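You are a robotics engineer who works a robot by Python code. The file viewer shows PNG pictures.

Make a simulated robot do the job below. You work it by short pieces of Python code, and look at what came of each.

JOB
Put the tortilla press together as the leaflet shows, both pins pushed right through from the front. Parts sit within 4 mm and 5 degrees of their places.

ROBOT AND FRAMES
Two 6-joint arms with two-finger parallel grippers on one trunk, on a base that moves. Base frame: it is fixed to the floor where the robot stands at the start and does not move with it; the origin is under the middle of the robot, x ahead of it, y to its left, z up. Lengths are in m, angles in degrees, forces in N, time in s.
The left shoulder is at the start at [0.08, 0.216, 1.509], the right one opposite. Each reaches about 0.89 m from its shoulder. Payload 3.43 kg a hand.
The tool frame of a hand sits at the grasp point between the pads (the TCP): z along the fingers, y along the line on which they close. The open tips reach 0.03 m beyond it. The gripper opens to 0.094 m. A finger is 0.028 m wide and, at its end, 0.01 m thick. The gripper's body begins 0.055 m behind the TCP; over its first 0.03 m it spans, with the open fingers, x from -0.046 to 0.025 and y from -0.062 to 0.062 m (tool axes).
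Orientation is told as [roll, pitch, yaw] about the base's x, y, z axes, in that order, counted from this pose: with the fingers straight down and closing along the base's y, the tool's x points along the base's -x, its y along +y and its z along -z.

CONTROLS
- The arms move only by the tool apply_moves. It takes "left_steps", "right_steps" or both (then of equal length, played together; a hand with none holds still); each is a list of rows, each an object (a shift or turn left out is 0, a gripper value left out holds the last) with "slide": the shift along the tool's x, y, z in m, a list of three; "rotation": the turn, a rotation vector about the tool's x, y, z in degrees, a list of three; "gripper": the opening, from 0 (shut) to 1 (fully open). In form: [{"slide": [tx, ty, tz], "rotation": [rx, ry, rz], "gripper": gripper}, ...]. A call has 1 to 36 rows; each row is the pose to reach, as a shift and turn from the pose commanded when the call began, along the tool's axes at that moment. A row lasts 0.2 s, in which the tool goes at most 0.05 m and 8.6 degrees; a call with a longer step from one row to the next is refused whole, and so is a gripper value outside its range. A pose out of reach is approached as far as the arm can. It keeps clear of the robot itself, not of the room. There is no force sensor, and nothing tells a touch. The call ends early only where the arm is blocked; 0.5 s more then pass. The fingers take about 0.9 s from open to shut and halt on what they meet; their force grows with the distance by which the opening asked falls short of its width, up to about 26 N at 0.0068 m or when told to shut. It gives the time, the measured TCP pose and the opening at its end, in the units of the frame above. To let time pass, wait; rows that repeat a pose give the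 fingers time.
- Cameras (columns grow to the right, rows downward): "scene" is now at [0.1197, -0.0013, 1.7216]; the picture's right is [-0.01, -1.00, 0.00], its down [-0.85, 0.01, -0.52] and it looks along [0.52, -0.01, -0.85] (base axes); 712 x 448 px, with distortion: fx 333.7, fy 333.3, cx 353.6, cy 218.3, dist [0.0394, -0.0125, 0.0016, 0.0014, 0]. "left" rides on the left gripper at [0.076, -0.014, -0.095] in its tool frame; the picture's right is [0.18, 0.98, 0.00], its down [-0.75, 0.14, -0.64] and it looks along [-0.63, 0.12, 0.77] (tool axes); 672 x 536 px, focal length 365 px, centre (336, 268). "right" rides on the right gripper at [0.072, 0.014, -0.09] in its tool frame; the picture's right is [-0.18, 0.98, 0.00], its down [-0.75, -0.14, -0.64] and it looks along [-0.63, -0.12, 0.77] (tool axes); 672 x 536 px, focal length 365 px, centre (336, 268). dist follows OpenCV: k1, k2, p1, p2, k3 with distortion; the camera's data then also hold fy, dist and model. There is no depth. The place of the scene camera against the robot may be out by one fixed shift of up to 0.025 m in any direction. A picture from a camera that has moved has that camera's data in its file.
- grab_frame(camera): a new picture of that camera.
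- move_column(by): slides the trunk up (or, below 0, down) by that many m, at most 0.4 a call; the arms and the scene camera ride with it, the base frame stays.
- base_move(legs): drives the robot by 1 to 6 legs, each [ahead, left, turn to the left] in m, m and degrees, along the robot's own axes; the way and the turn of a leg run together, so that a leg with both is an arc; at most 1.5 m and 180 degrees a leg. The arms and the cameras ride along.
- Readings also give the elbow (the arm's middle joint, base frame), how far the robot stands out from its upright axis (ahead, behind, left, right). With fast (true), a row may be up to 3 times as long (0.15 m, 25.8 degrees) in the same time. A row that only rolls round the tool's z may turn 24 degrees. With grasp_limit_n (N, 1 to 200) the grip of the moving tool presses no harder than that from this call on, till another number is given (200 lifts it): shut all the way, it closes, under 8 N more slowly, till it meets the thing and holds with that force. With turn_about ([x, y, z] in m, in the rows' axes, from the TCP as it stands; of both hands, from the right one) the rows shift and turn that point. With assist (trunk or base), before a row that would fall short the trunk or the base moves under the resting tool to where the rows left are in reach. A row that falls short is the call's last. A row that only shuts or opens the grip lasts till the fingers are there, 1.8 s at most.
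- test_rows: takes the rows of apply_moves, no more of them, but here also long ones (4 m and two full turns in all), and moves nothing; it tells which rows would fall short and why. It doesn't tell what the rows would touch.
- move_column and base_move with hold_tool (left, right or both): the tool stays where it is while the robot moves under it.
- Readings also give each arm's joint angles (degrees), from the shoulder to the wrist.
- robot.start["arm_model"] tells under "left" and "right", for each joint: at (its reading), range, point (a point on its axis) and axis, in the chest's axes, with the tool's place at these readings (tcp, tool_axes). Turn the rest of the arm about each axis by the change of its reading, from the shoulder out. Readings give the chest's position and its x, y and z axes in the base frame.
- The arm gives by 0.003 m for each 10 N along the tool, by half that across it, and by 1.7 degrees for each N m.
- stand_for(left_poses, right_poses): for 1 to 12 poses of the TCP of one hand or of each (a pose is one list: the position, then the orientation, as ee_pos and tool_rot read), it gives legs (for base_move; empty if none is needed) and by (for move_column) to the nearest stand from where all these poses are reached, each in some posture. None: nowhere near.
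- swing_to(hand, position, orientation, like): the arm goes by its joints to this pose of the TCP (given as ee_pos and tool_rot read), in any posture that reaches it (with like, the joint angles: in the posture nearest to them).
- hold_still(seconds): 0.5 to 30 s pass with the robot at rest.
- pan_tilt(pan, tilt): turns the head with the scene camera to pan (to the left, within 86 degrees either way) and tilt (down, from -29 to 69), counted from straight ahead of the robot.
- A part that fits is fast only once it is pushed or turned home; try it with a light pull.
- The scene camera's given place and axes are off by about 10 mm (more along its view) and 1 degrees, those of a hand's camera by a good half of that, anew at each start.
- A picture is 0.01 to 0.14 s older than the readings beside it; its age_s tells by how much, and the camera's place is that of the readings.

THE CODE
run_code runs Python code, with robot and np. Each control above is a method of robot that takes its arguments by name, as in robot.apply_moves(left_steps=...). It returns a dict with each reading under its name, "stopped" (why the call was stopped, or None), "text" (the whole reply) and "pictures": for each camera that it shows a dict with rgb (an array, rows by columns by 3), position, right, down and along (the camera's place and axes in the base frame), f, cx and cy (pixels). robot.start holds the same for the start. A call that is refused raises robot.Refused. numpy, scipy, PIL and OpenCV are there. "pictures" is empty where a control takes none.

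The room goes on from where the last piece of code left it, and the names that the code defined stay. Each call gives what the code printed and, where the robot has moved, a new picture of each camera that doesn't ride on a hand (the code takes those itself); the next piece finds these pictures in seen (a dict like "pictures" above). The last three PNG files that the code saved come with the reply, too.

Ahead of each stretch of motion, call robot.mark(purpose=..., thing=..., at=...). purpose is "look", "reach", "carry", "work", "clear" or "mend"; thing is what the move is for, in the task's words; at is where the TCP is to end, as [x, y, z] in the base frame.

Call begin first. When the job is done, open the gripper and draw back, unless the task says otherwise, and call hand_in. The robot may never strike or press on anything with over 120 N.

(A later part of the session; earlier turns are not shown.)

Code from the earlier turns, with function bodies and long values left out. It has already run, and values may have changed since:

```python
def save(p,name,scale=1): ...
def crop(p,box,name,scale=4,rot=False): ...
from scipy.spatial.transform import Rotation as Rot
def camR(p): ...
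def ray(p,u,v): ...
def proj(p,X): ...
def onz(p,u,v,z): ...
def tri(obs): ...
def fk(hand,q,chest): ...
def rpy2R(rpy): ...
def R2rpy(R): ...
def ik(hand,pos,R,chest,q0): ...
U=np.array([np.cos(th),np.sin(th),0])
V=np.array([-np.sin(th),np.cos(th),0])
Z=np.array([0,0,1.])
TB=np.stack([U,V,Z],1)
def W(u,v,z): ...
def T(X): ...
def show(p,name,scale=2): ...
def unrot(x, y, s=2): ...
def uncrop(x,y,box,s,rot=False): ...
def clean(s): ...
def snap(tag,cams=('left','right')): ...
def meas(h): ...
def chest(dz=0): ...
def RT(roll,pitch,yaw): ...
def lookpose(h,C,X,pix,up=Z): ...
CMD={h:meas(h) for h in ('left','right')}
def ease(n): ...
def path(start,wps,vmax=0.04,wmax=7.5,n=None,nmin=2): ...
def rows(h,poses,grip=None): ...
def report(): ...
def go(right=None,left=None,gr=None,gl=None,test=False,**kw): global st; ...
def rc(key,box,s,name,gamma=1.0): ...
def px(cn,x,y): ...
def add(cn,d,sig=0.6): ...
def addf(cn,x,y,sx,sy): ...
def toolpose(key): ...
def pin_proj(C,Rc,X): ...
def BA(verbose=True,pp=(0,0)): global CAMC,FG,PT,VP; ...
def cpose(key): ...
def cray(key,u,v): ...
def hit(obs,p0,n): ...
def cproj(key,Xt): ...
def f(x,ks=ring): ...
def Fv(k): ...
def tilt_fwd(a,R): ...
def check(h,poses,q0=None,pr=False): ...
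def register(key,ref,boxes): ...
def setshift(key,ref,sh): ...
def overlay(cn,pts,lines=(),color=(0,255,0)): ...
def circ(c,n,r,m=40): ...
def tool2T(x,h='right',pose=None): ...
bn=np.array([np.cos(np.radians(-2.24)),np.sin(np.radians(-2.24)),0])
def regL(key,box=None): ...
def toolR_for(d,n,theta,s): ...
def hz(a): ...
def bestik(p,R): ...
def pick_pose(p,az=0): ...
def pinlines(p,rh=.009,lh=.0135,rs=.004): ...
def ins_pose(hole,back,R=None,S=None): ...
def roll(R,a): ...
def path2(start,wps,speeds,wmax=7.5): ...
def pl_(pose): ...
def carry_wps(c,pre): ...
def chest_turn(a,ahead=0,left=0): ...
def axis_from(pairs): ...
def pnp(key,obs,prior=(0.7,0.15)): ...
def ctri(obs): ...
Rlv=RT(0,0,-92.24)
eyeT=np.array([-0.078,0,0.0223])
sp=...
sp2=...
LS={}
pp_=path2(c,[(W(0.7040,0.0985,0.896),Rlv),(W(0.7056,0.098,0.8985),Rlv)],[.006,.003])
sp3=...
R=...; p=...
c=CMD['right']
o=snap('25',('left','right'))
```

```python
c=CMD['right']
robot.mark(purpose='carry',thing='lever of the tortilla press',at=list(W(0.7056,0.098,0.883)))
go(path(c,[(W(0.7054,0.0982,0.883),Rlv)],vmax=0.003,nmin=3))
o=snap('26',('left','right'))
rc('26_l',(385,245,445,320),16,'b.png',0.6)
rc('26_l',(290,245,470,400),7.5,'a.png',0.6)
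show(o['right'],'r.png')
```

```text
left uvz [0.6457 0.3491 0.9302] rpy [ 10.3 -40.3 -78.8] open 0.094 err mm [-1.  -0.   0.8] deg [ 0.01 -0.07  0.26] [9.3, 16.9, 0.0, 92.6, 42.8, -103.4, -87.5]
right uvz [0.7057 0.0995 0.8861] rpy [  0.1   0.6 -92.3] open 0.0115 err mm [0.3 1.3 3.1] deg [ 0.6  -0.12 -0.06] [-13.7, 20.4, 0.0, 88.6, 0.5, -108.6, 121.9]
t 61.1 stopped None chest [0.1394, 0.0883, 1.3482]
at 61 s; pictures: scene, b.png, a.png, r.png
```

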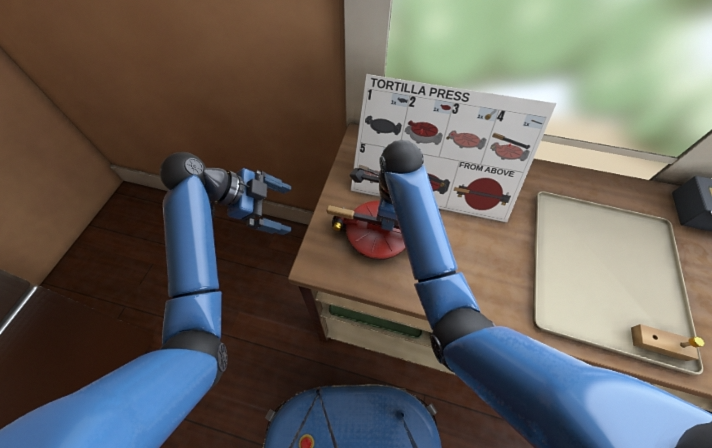

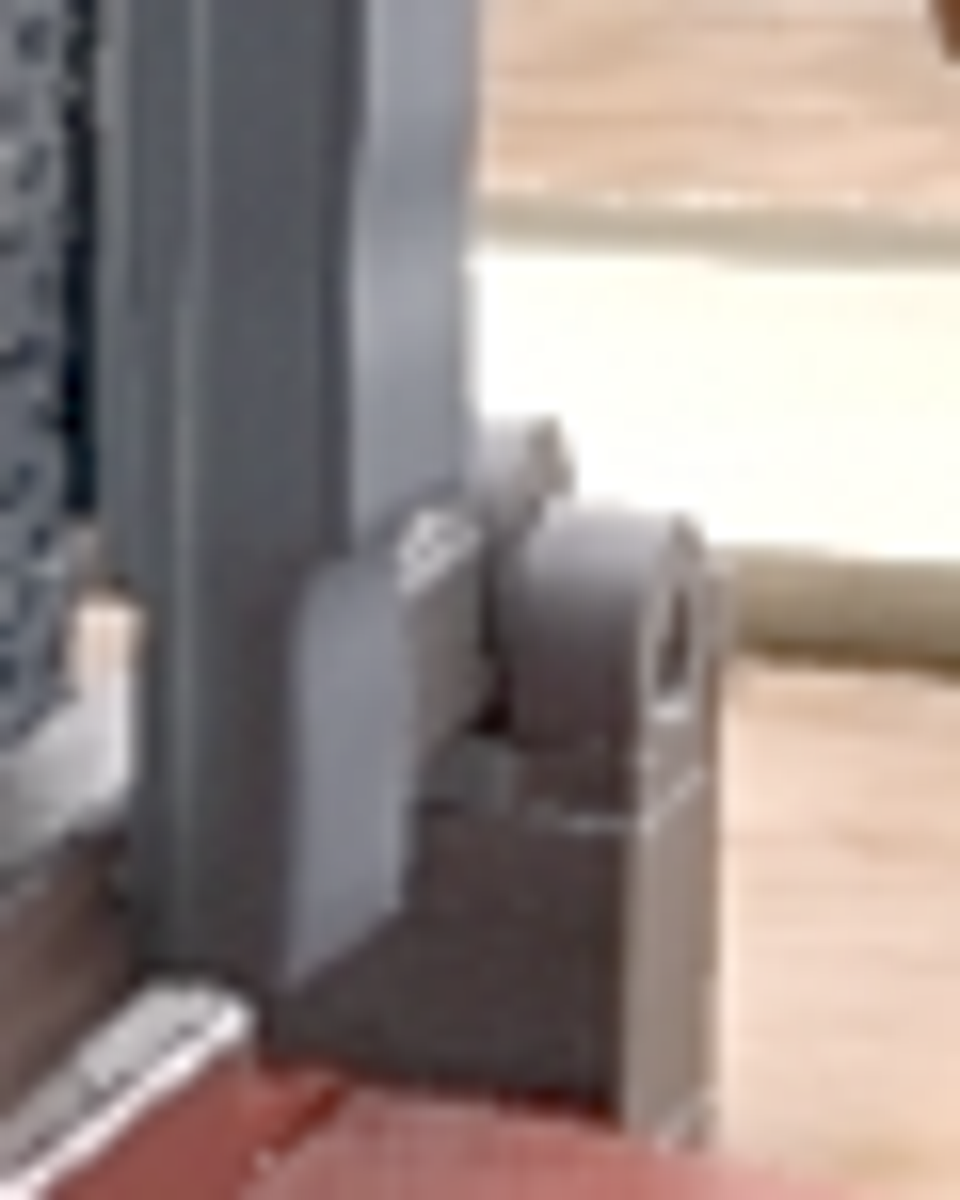

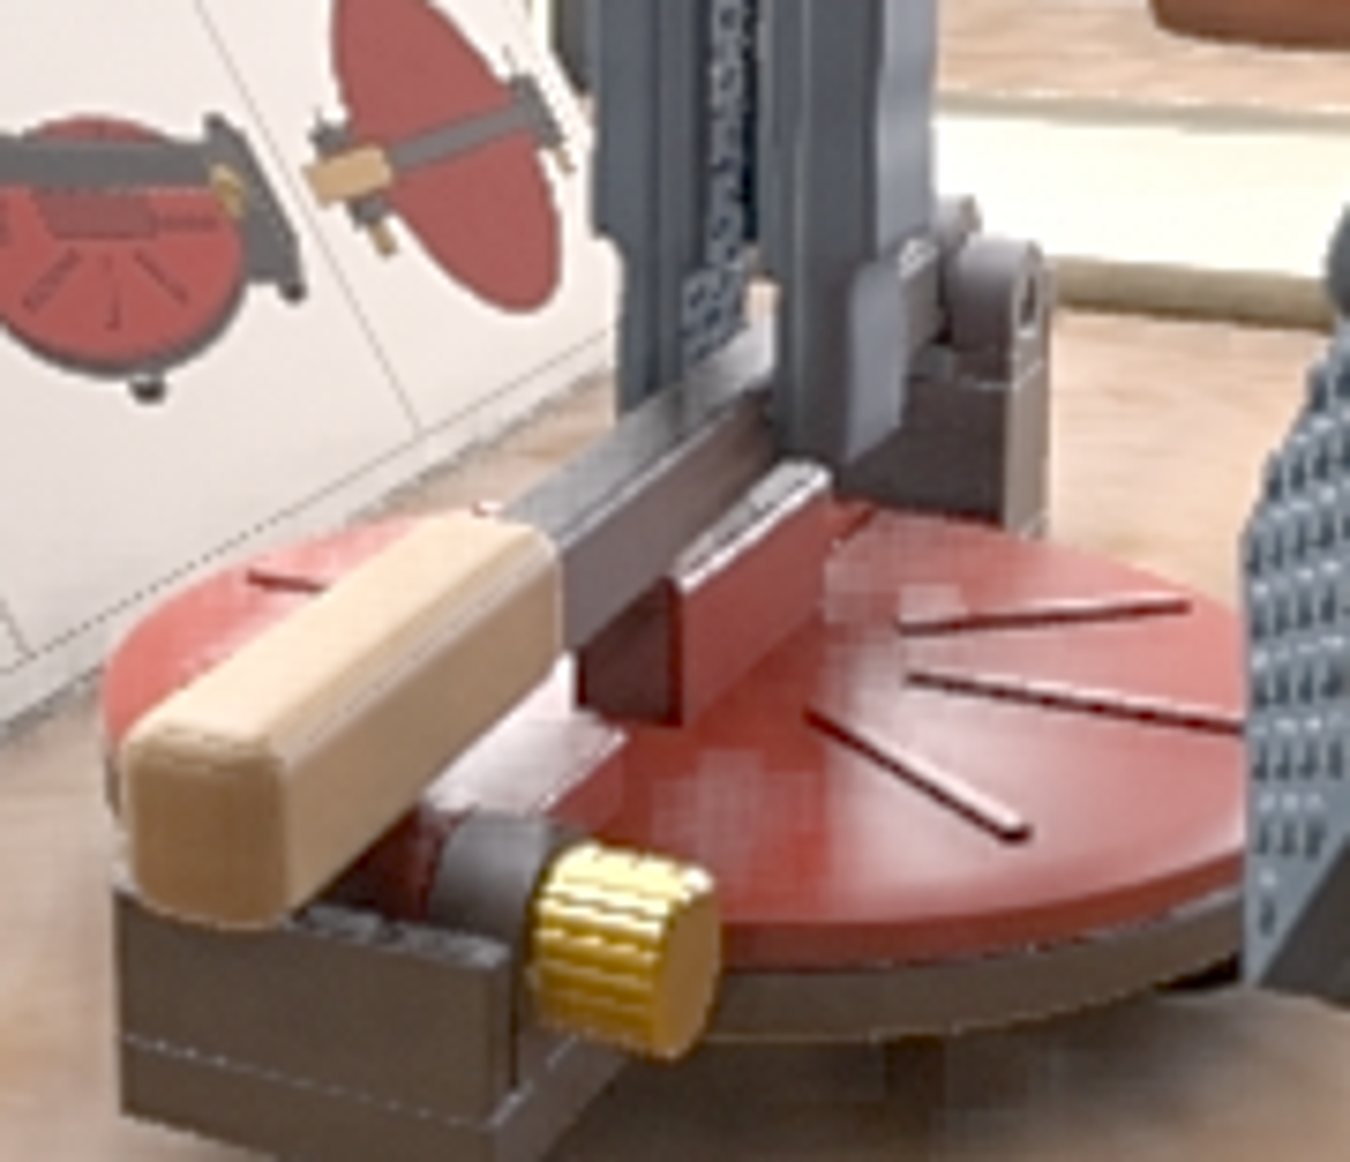

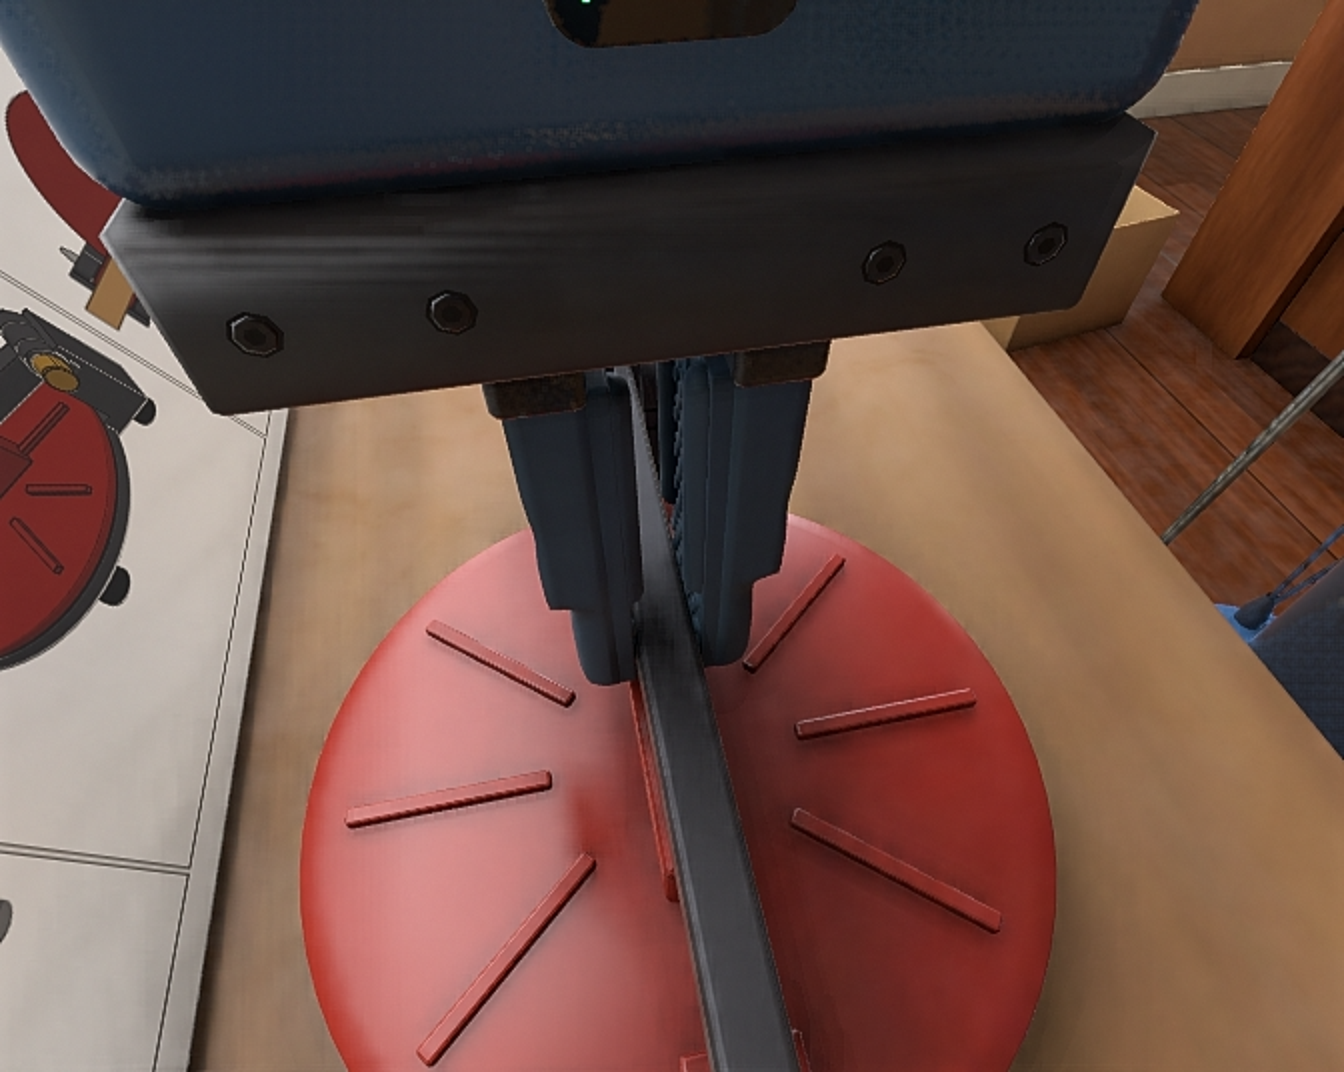

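```python
Fv('26_r')
sp4={'No':(347,818),'Ni':(550,778),'Si':(797,731),'So':(974,695),'NEo':(430,625),'NEi':(572,700),'SEi':(748,667),'SEo':(842,558),'NWi':(590,858),'SWi':(793,815),'SWo':(998,922),'NWo':(424,1058)}
pnp('26_r',[(LS[k],px('F26_r',*v)) for k,v in sp4.items()],prior=(1.2,.15))
p,R=VP['26_r']; print('tcp',T(p),R2rpy(TB.T@R))
piv=np.array([0,0,0.0235])
for a in (3,3.6,4.2):
    e=piv+Rot.from_rotvec([0,-np.radians(a),0]).as_matrix()@(np.array([-.0778,0,.0224])-piv)
    e2=piv+Rot.from_rotvec([0,np.radians(a),0]).as_matrix()@(np.array([-.0778,0,.0224])-piv)
    print(a,T(p+R@e),T(p+R@e2))
```

```text
pnp [-1.98 -0.16  0.2   0.02  0.04 -0.22] [-1.   0.9  0.9 -0.5 -0.7  1.2  1.3 -0.9 -0.  -0.9  2.7  1.2 -0.5  0.7  3.7  1.3 -0.8 -3.2 -1.8 -2.2 -2.8 -2.1  0.2  4.3]
tcp [0.7038 0.0999 0.8863] [  0.0633   0.6253 -92.5245]
3 [0.7004 0.0225 0.8671] [0.7004 0.0225 0.859 ]
3.6 [0.7004 0.0226 0.8679] [0.7004 0.0226 0.8582]
4.2 [0.7004 0.0226 0.8688] [0.7004 0.0226 0.8574]
at 61 s; pictures: none, as the robot has not moved
```

```python
c=CMD['right']; Pv=W(0.7057,0.1507,0.850); ax=W(*bn)
def about(c,Pv,ax,a,sh=np.zeros(3)):
    Rx=Rot.from_rotvec(ax*np.radians(a)).as_matrix(); return Pv+Rx@(c[0]-Pv)+sh,Rx@c[1]
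t_=about(c,Pv,ax,3.4,np.array([0,0,0.0008])-V*0.0003); print(T(t_[0]))
go(path(c,[t_],vmax=0.003,wmax=1.5,nmin=3))
o=snap('27',('left','right'))
rc('27_l',(385,245,445,320),16,'b.png',0.6)
rc('27_l',(290,245,470,400),7.5,'a.png',0.6)
show(o['right'],'r.png')
```

```text
[0.7053 0.096  0.8806]
left uvz [0.6457 0.3493 0.9301] rpy [ 10.3 -40.3 -78.8] open 0.094 err mm [-1.   0.2  0.7] deg [ 0.01 -0.07  0.26] [9.3, 16.9, 0.0, 92.6, 42.8, -103.4, -87.5]
right uvz [0.7055 0.0969 0.8841] rpy [  0.2   3.7 -92.3] open 0.0114 err mm [0.2 0.9 3.5] deg [ 0.29 -0.21 -0.07] [-12.5, 19.3, 0.0, 89.7, 3.2, -107.1, 121.4]
t 62.0 stopped None chest [0.1395, 0.0885, 1.3481]
at 62 s; pictures: scene, b.png, a.png, r.png
```

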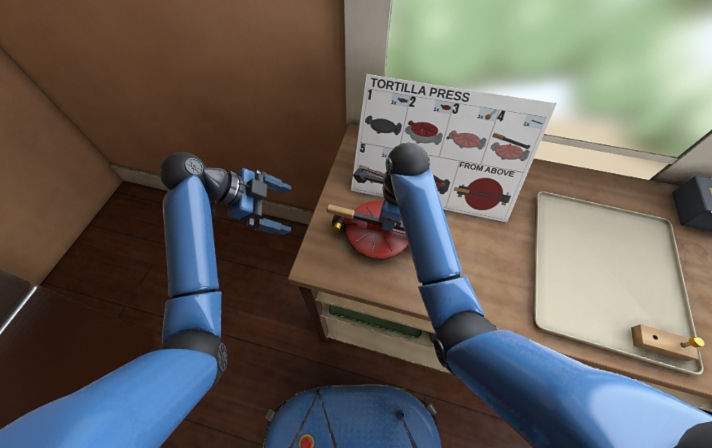

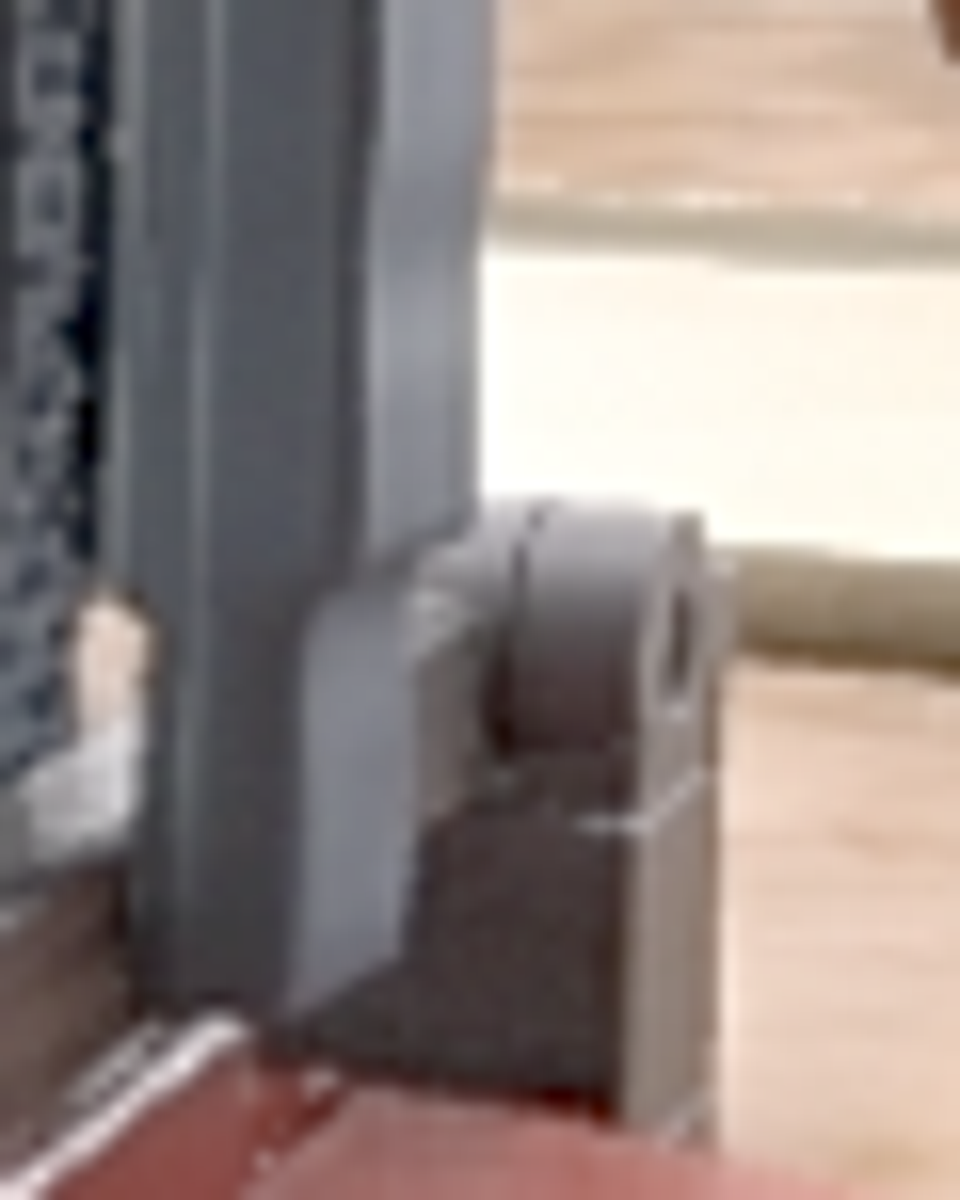

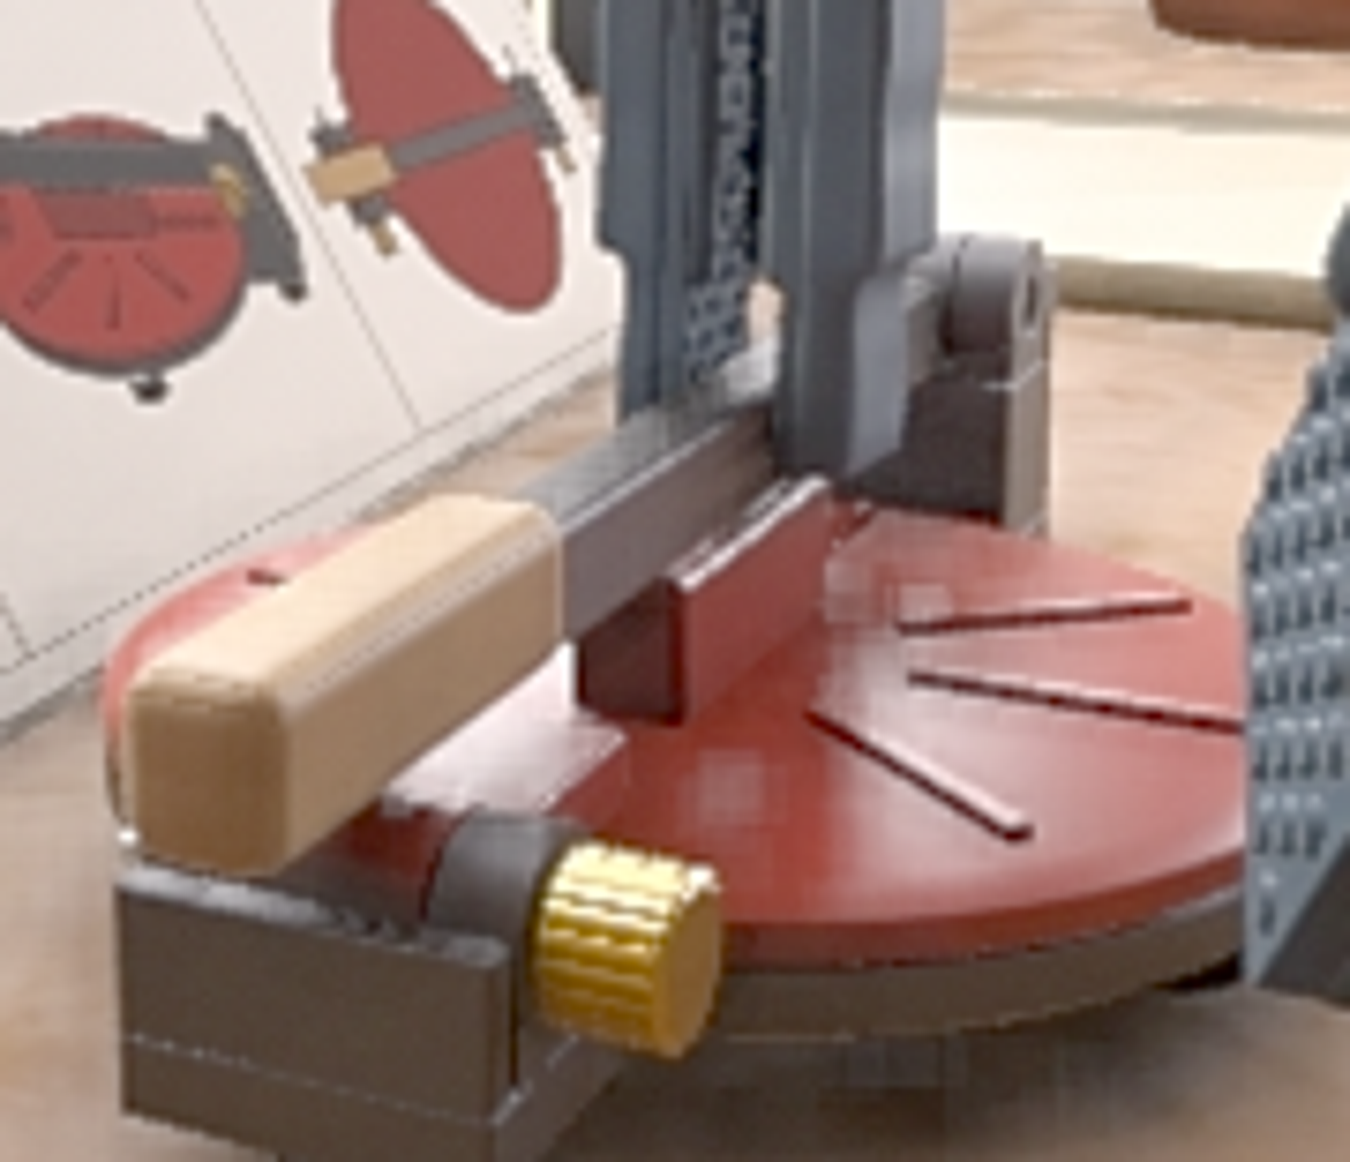

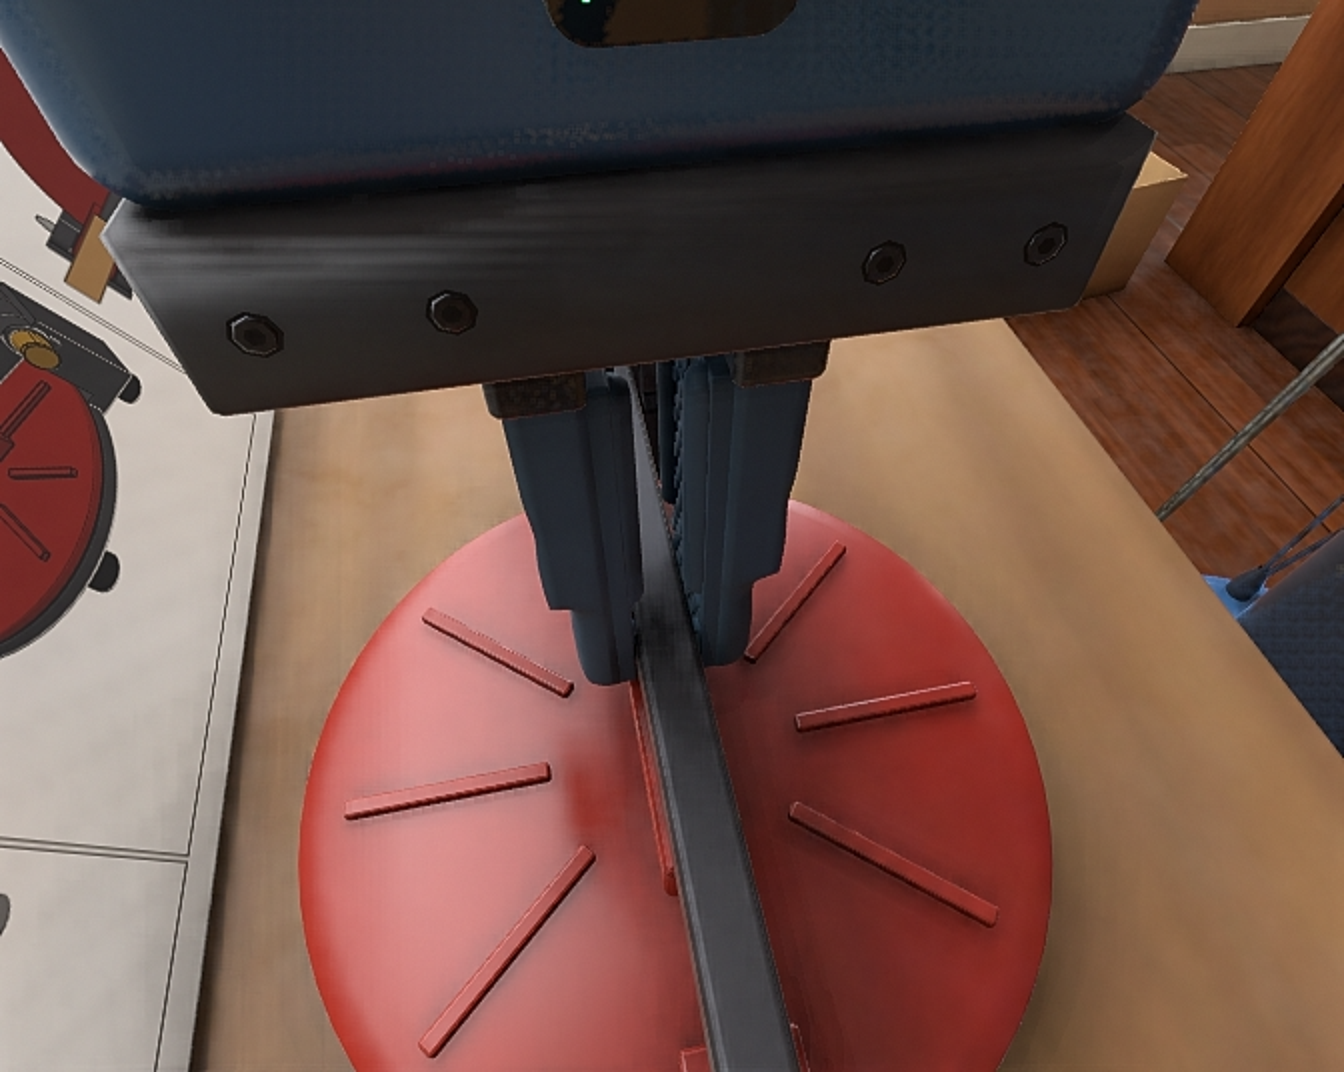

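```python
Fv('27_r')
sp5={'No':(346,810),'Ni':(549,770),'Si':(797,722),'So':(974,688),'NEo':(426,613),'NEi':(571,690),'SEi':(748,657),'SEo':(843,545),'NWi':(590,850),'SWi':(792,808),'SWo':(995,917),'NWo':(425,1050)}
pnp('27_r',[(LS[k],px('F27_r',*v)) for k,v in sp5.items()],prior=(1.2,.15))
p,R=VP['27_r']; print('tcp',T(p),R2rpy(TB.T@R))
e=piv+Rot.from_rotvec([0,-np.radians(3.7),0]).as_matrix()@(np.array([-.0778,0,.0224])-piv); print('eye',T(p+R@e))
rc('27_r',(300,175,345,235),18,'c.png',0.45)
rc('21_r',(300,175,345,235),18,'d.png',0.45)
```

```text
pnp [-2.07  0.83 -0.64 -0.02  0.08 -0.19] [-0.3  1.1  0.9 -0.4 -0.5  0.2  0.7  0.  -0.3 -0.4  3.1  0.9 -0.6  0.3  3.   1.1 -0.2 -4.1 -2.  -2.5 -2.1 -1.2 -0.6  4.4]
tcp [0.7037 0.0982 0.8835] [  0.1218   3.6957 -92.4932]
eye [0.7005 0.022  0.8611]
at 62 s; pictures: c.png, d.png
```

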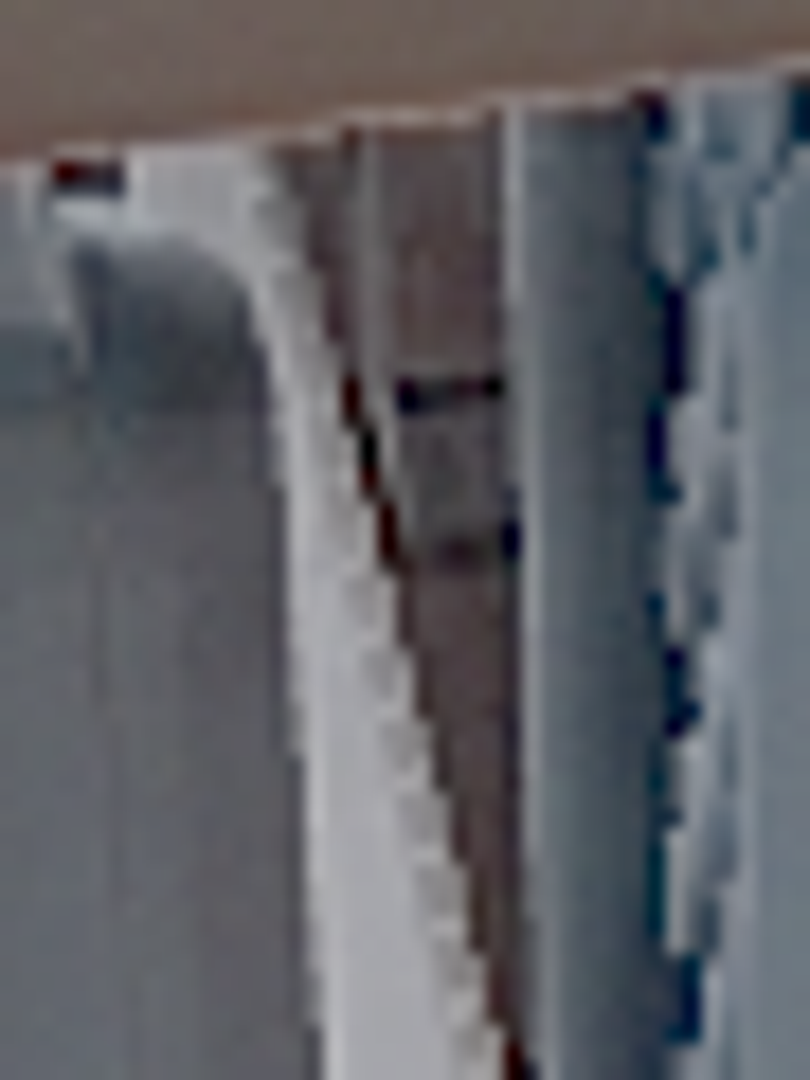

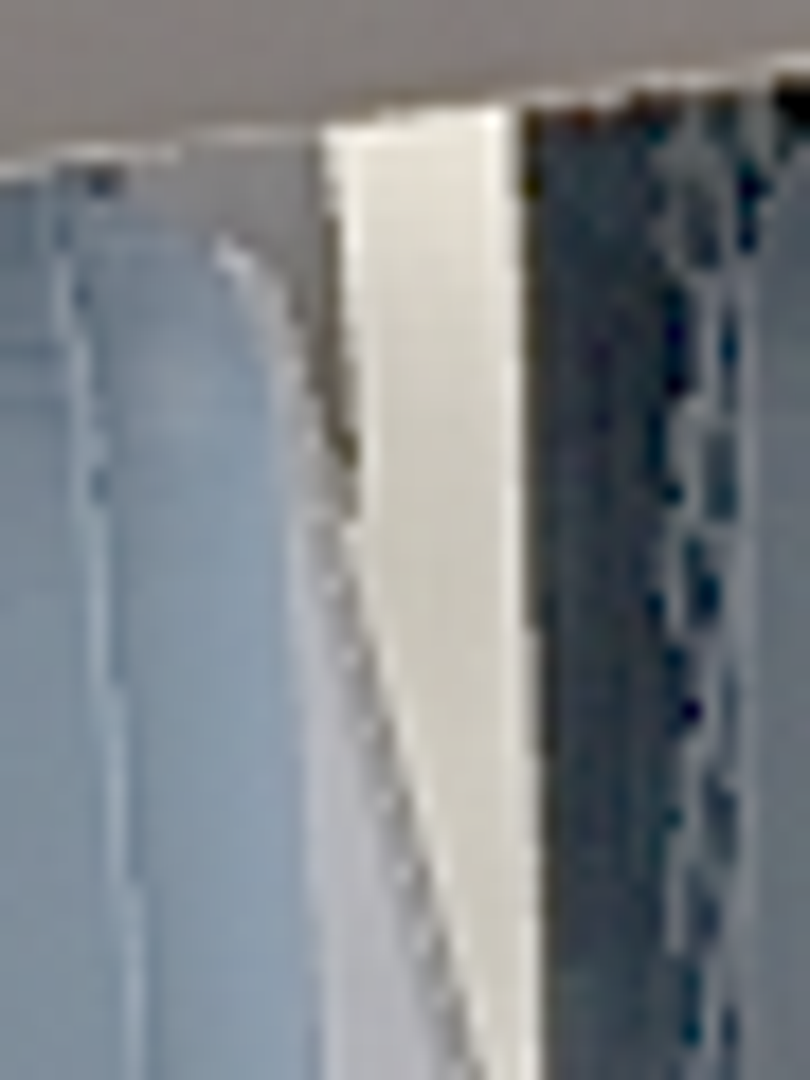

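```python
c=CMD['right']; c_rel=(c[0]+[0,0,0.0025],c[1])
p2=PT['pin2'].copy()
pk2,Rk2=pick_pose(p2,1); pre2=(pk2-Rk2[:,2]*0.04,Rk2); print(T(pk2))
wps=[(c[0]+[0,0,0.03],tilt_fwd(1,c[1])),(W(0.70,0.02,0.932),tilt_fwd(12,RT(0,0,-78))),(W(0.665,-0.25,0.94),tilt_fwd(28,RT(0,0,-38))),(W(0.58,-0.47,0.93),tilt_fwd(41,RT(0,0,-7))),pre2]
pc=path2(c_rel,wps,[.014,.035,.044,.042,.028],wmax=7.5); print(len(pc))
Q=check('right',pc)
r=go([c_rel]+pc,test=True)
if 'every row' in r['text']:
    go([c_rel])
    robot.mark(purpose='clear',thing='lever of the tortilla press',at=list(c[0]+[0,0,0.03]))
    go([c_rel],gr=0.36)
    o=snap('28',('left','right'))
    rc('28_l',(290,245,470,400),7.5,'a.png',0.6)
    rc('28_r',(270,170,380,300),9,'c.png',0.45)
```

```text
[ 0.5748 -0.5318  0.8879]
19
worst 0.0 min [ -13.   -4.    0.   91.   -6. -111.  -67.] max [ 90.  20.   0. 127.  43. -93. 122.] max step [10.  4.  0.  8.  5.  3. 15.]
every row is in reach
left uvz [0.6483 0.3488 0.9291] rpy [ 10.2 -40.4 -78.8] open 0.094 err mm [ 1.6 -0.3 -0.3] deg [-0.1  -0.02  0.2 ] [9.3, 16.9, 0.0, 92.6, 42.8, -103.4, -87.4]
right uvz [0.7053 0.0971 0.8844] rpy [  0.    3.3 -92.4] open 0.0114 err mm [-0.1  1.   1.3] deg [-0.1   0.   -0.16] [-12.6, 19.3, 0.0, 90.0, 2.9, -107.5, 121.6]
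t 62.5 stopped None chest [0.14, 0.0893, 1.349]
left uvz [0.6478 0.3485 0.9295] rpy [ 10.1 -40.3 -78.9] open 0.094 err mm [ 1.1 -0.6  0.1] deg [-0.01  0.07  0.04] [9.3, 16.9, 0.0, 92.6, 42.8, -103.4, -87.4]
right uvz [0.7053 0.0971 0.8842] rpy [  0.    3.3 -92.4] open 0.0338 err mm [-0.1  1.   1.1] deg [-0.1   0.   -0.16] [-12.6, 19.3, 0.0, 89.8, 2.9, -107.4, 121.6]
t 63.5 stopped None chest [0.1398, 0.0896, 1.349]
at 64 s; pictures: scene, a.png, c.png
```

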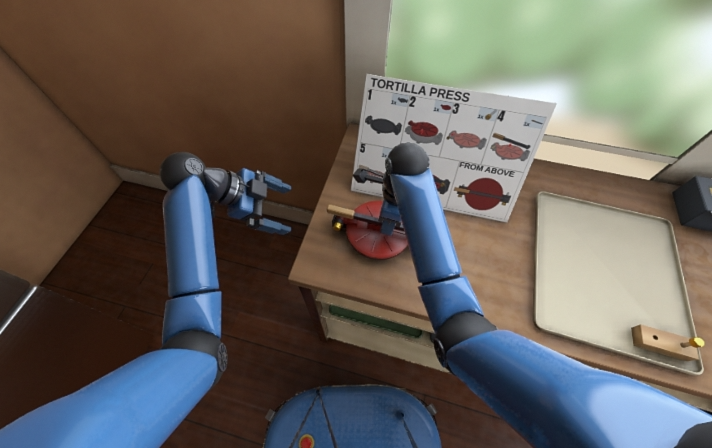

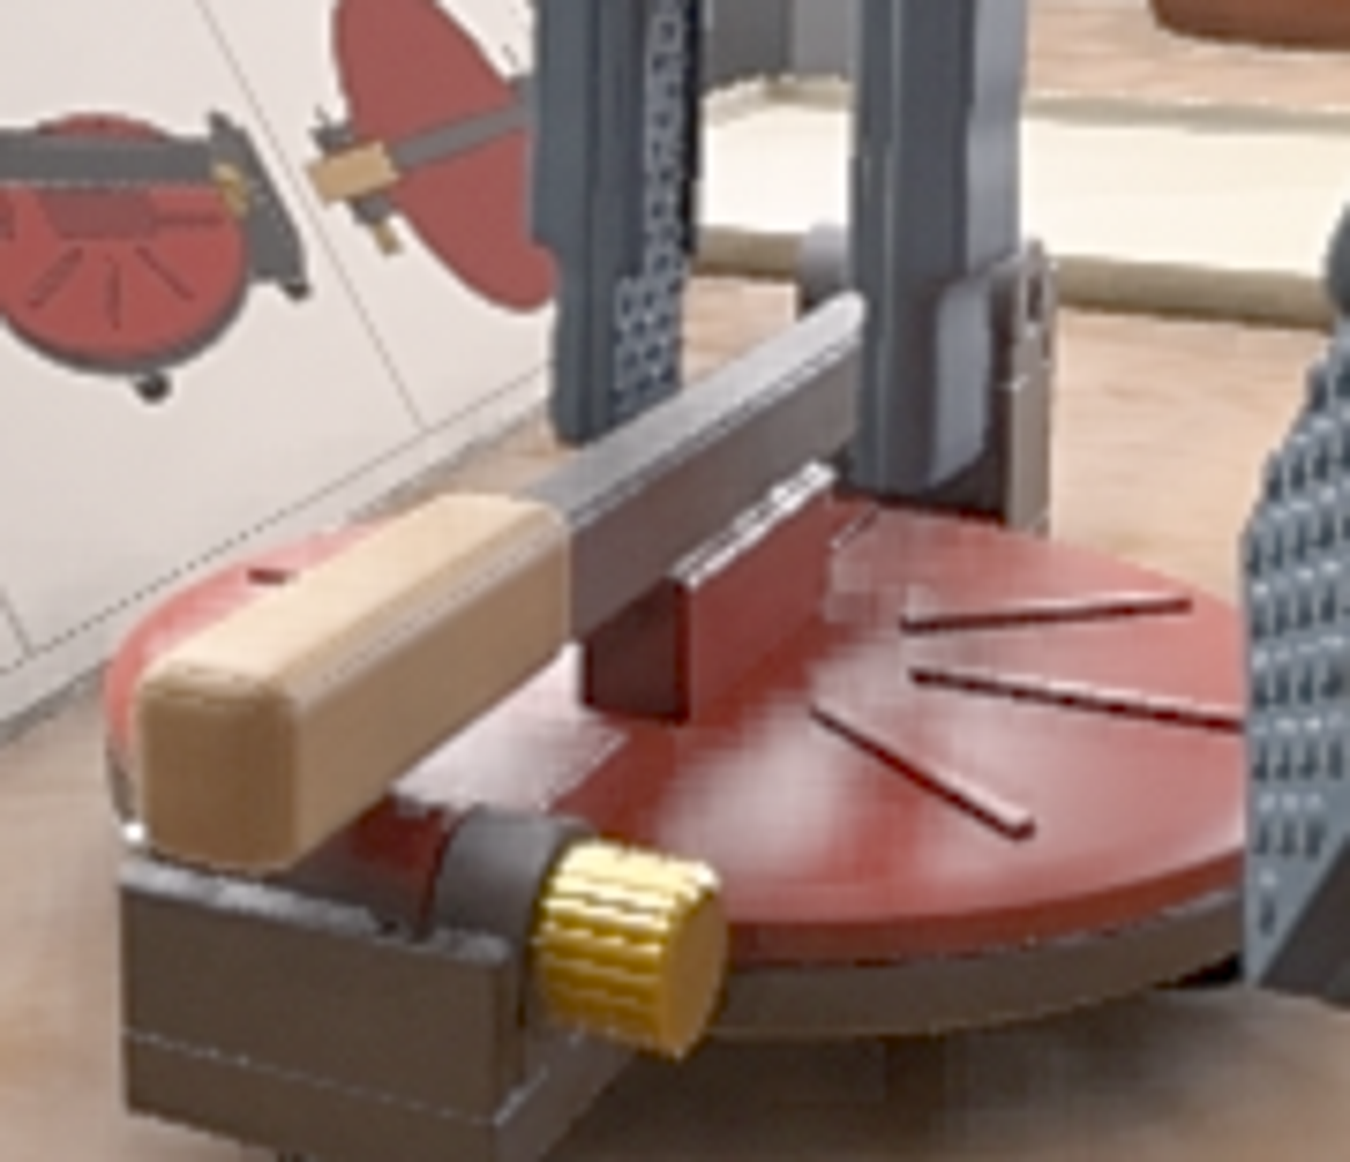

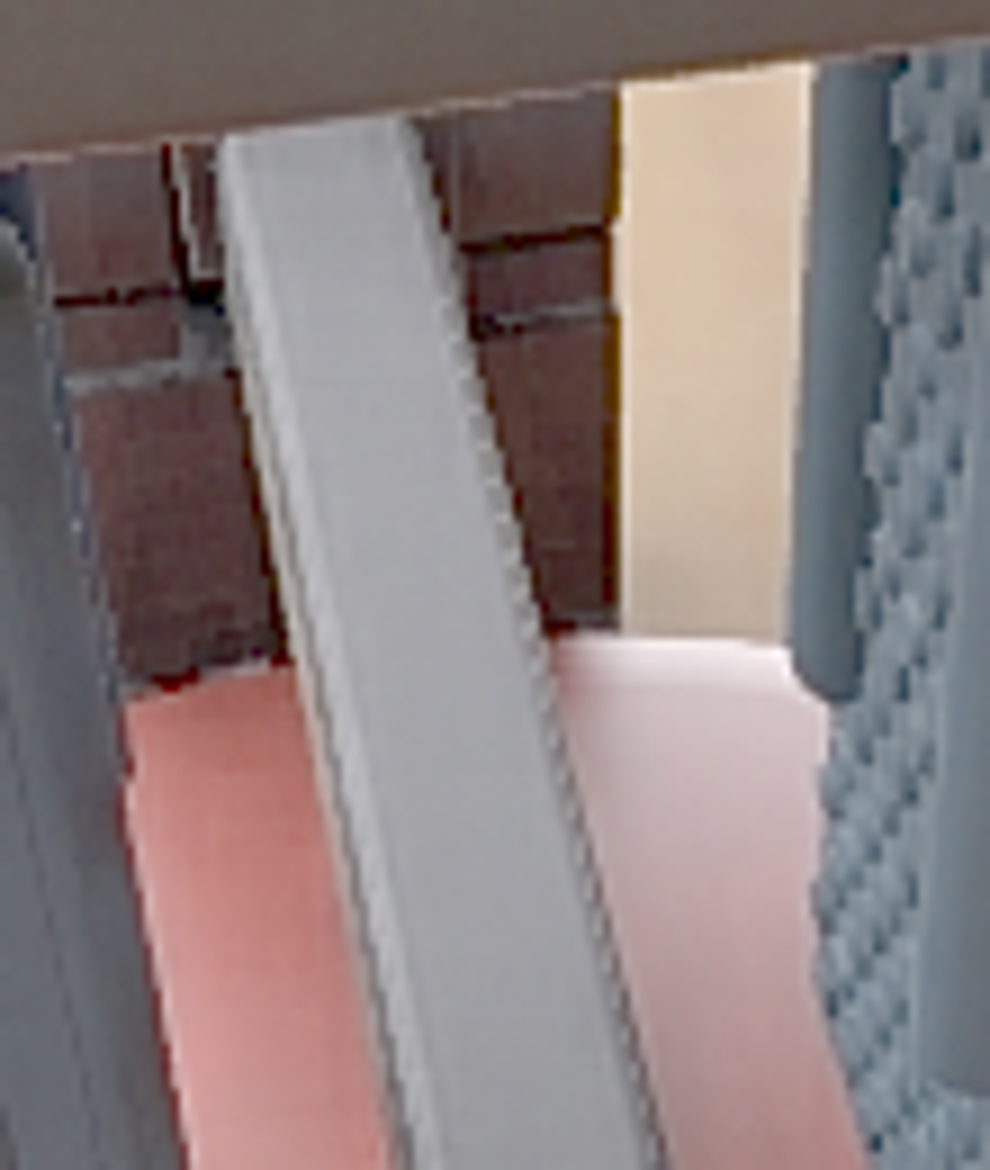

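```python
robot.mark(purpose='reach',thing='second pin',at=list(pk2))
go(pc,gr=0.36)
o=snap('29',('left','right'))
rc('29_l',(290,245,470,400),7.5,'a.png',0.6)
rc('29_r',(220,290,460,520),5.5,'c29.png',0.8)
overlay('c29',[],pinlines(p2))
```

```text
left uvz [0.6469 0.3486 0.9297] rpy [ 10.1 -40.3 -78.9] open 0.094 err mm [ 0.2 -0.6  0.3] deg [-0.01  0.07  0.04] [9.3, 16.9, 0.0, 92.6, 42.8, -103.4, -87.5]
right uvz [ 0.5468 -0.5336  0.9175] rpy [ -0.  -44.8   1.2] open 0.0338 err mm [ 0.3 -1.3  1.3] deg [-0.   0.2  0.2] [90.4, 10.3, 0.0, 97.9, 43.3, -93.4, -67.4]
t 67.7 stopped None chest [0.1398, 0.0891, 1.349]
at 68 s; pictures: scene, a.png, c29.png
```

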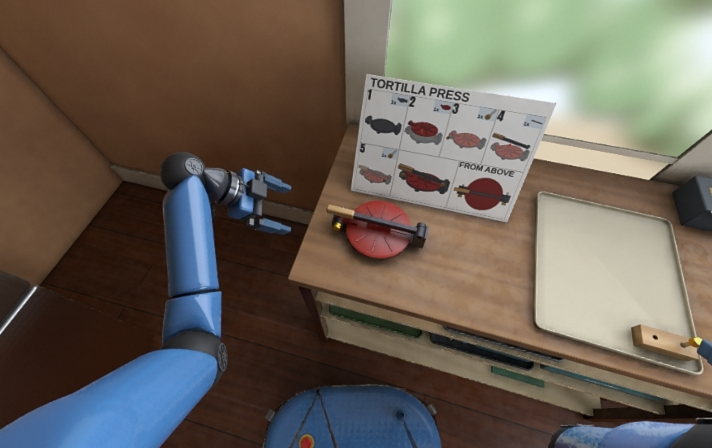

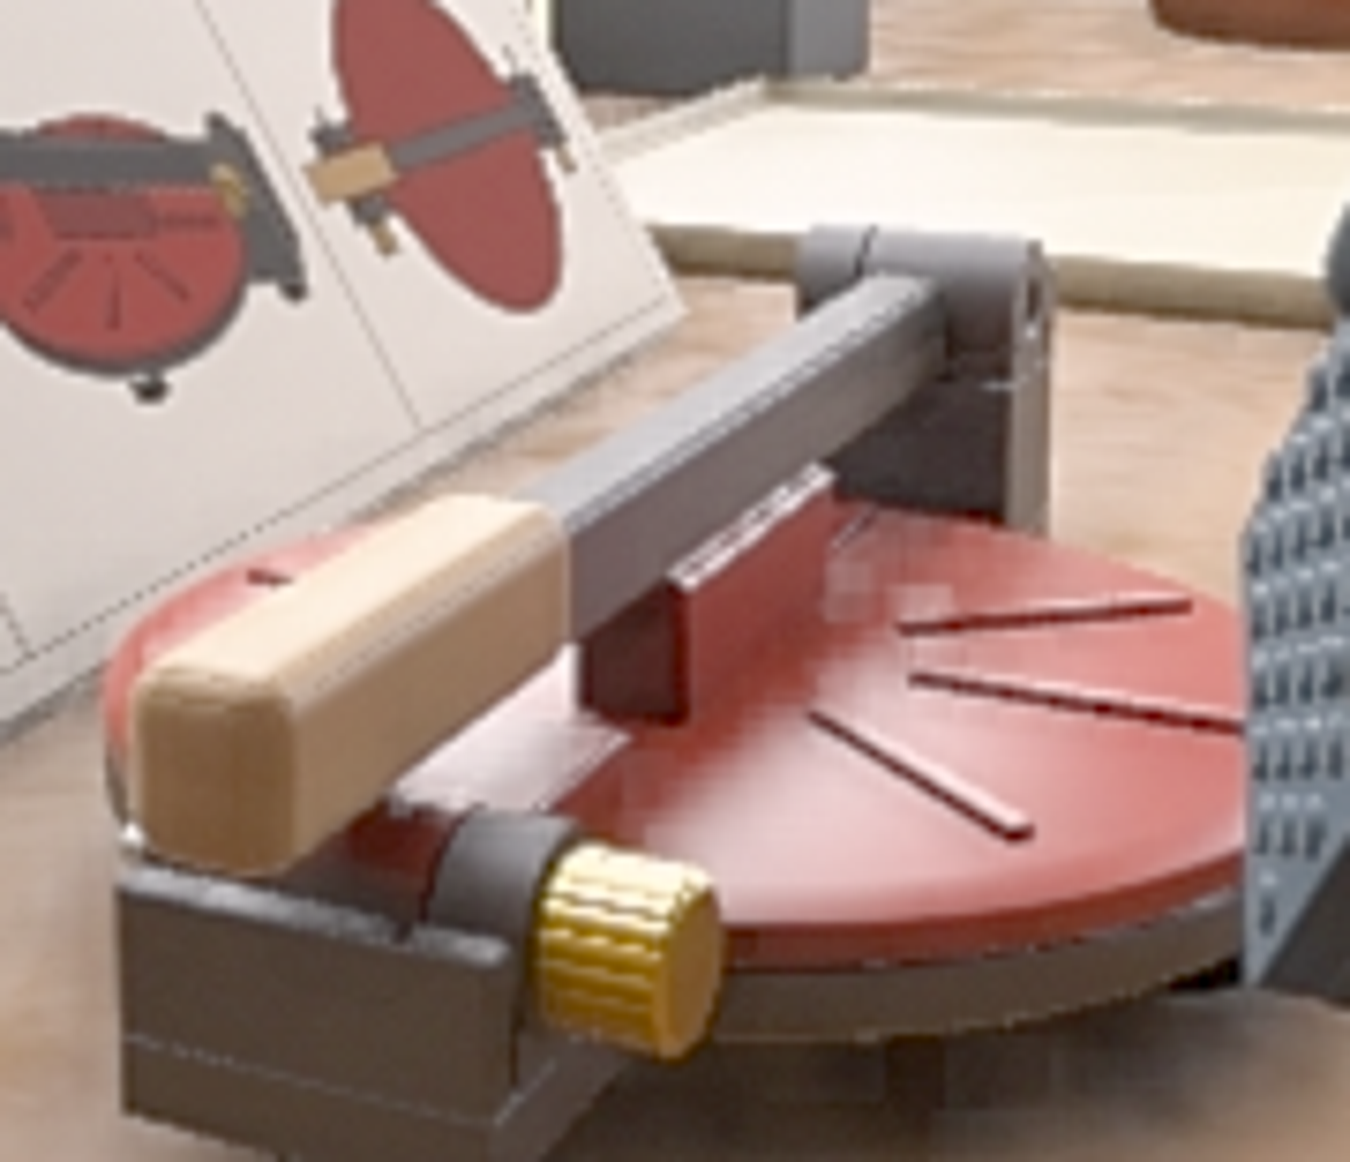

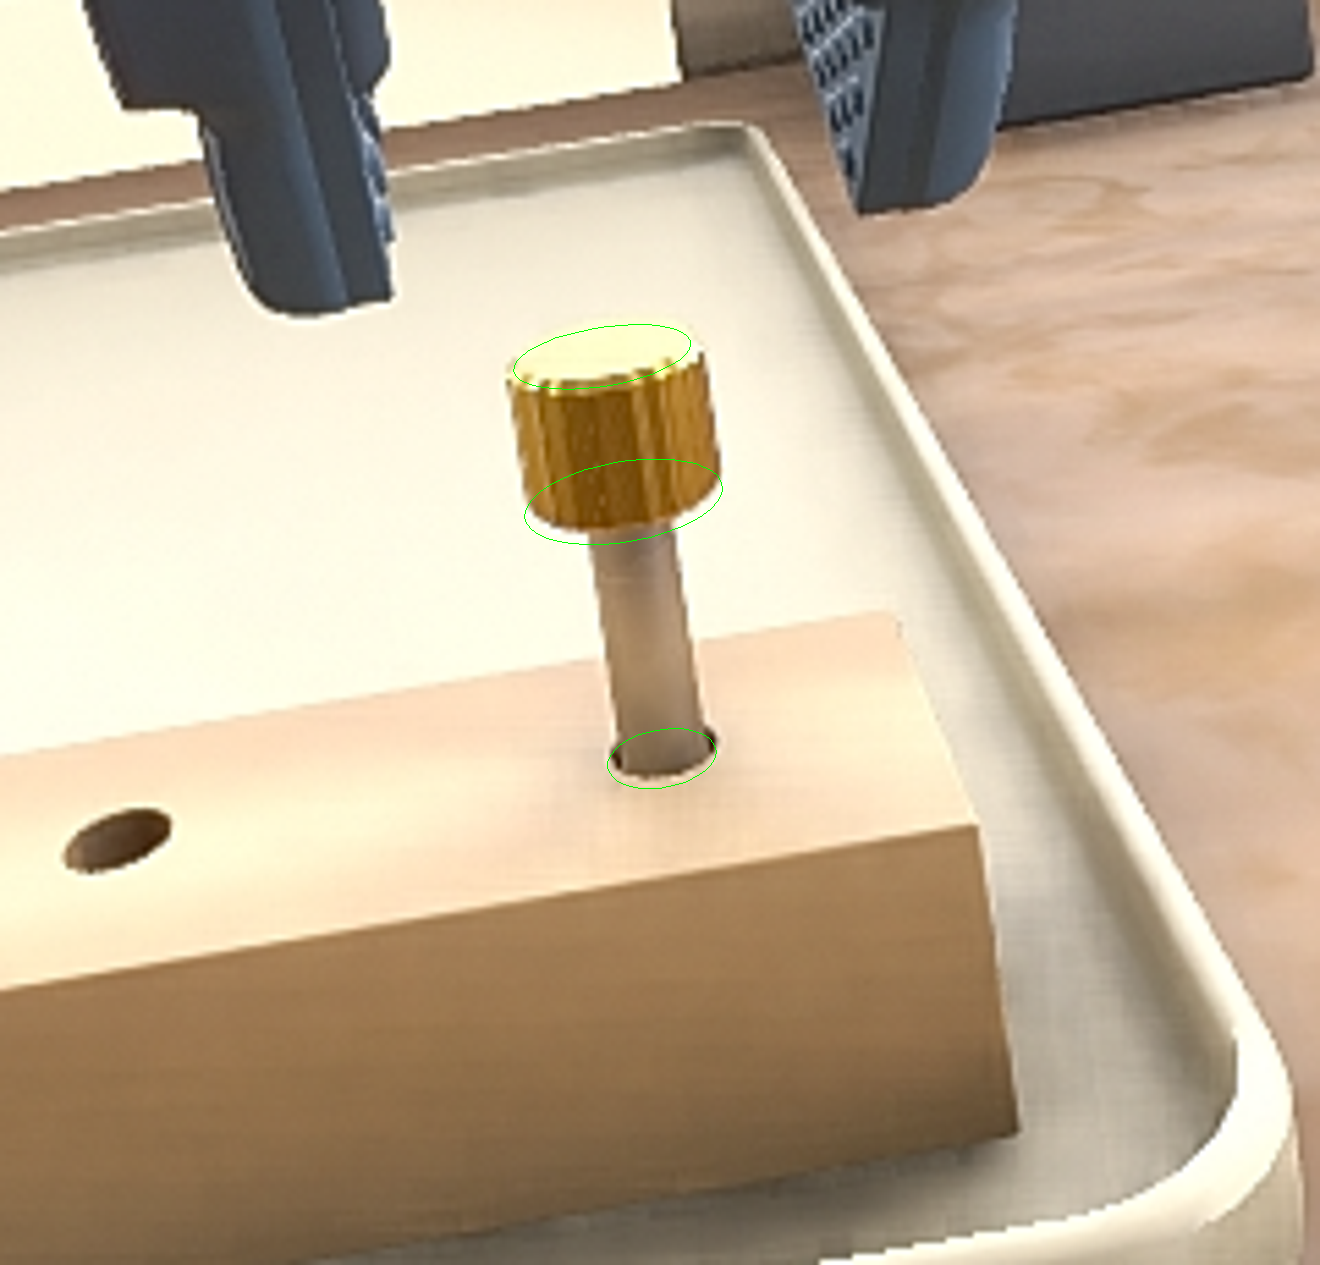

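```python
pk2c=pk2+U*0.0008+V*0.0005+Z*0.0002
pp_=path(CMD['right'],[(pk2c,Rk2)],vmax=0.012)
go(pp_)
o=snap('30',('right',))
rc('30_r',(230,200,460,470),5,'a.png',0.8)
```

```text
left uvz [0.647  0.3486 0.9295] rpy [ 10.1 -40.3 -78.9] open 0.094 err mm [ 0.3 -0.5  0.1] deg [-0.01  0.07  0.04] [9.3, 16.9, 0.0, 92.6, 42.8, -103.4, -87.5]
right uvz [ 0.5756 -0.5304  0.8885] rpy [ -0.  -44.7   1. ] open 0.0338 err mm [0.  0.9 0.4] deg [-0.01  0.3   0.  ] [86.5, 10.6, 0.0, 92.4, 42.1, -87.0, -68.0]
t 68.7 stopped None chest [0.14, 0.0893, 1.349]
at 69 s; pictures: scene, a.png
```

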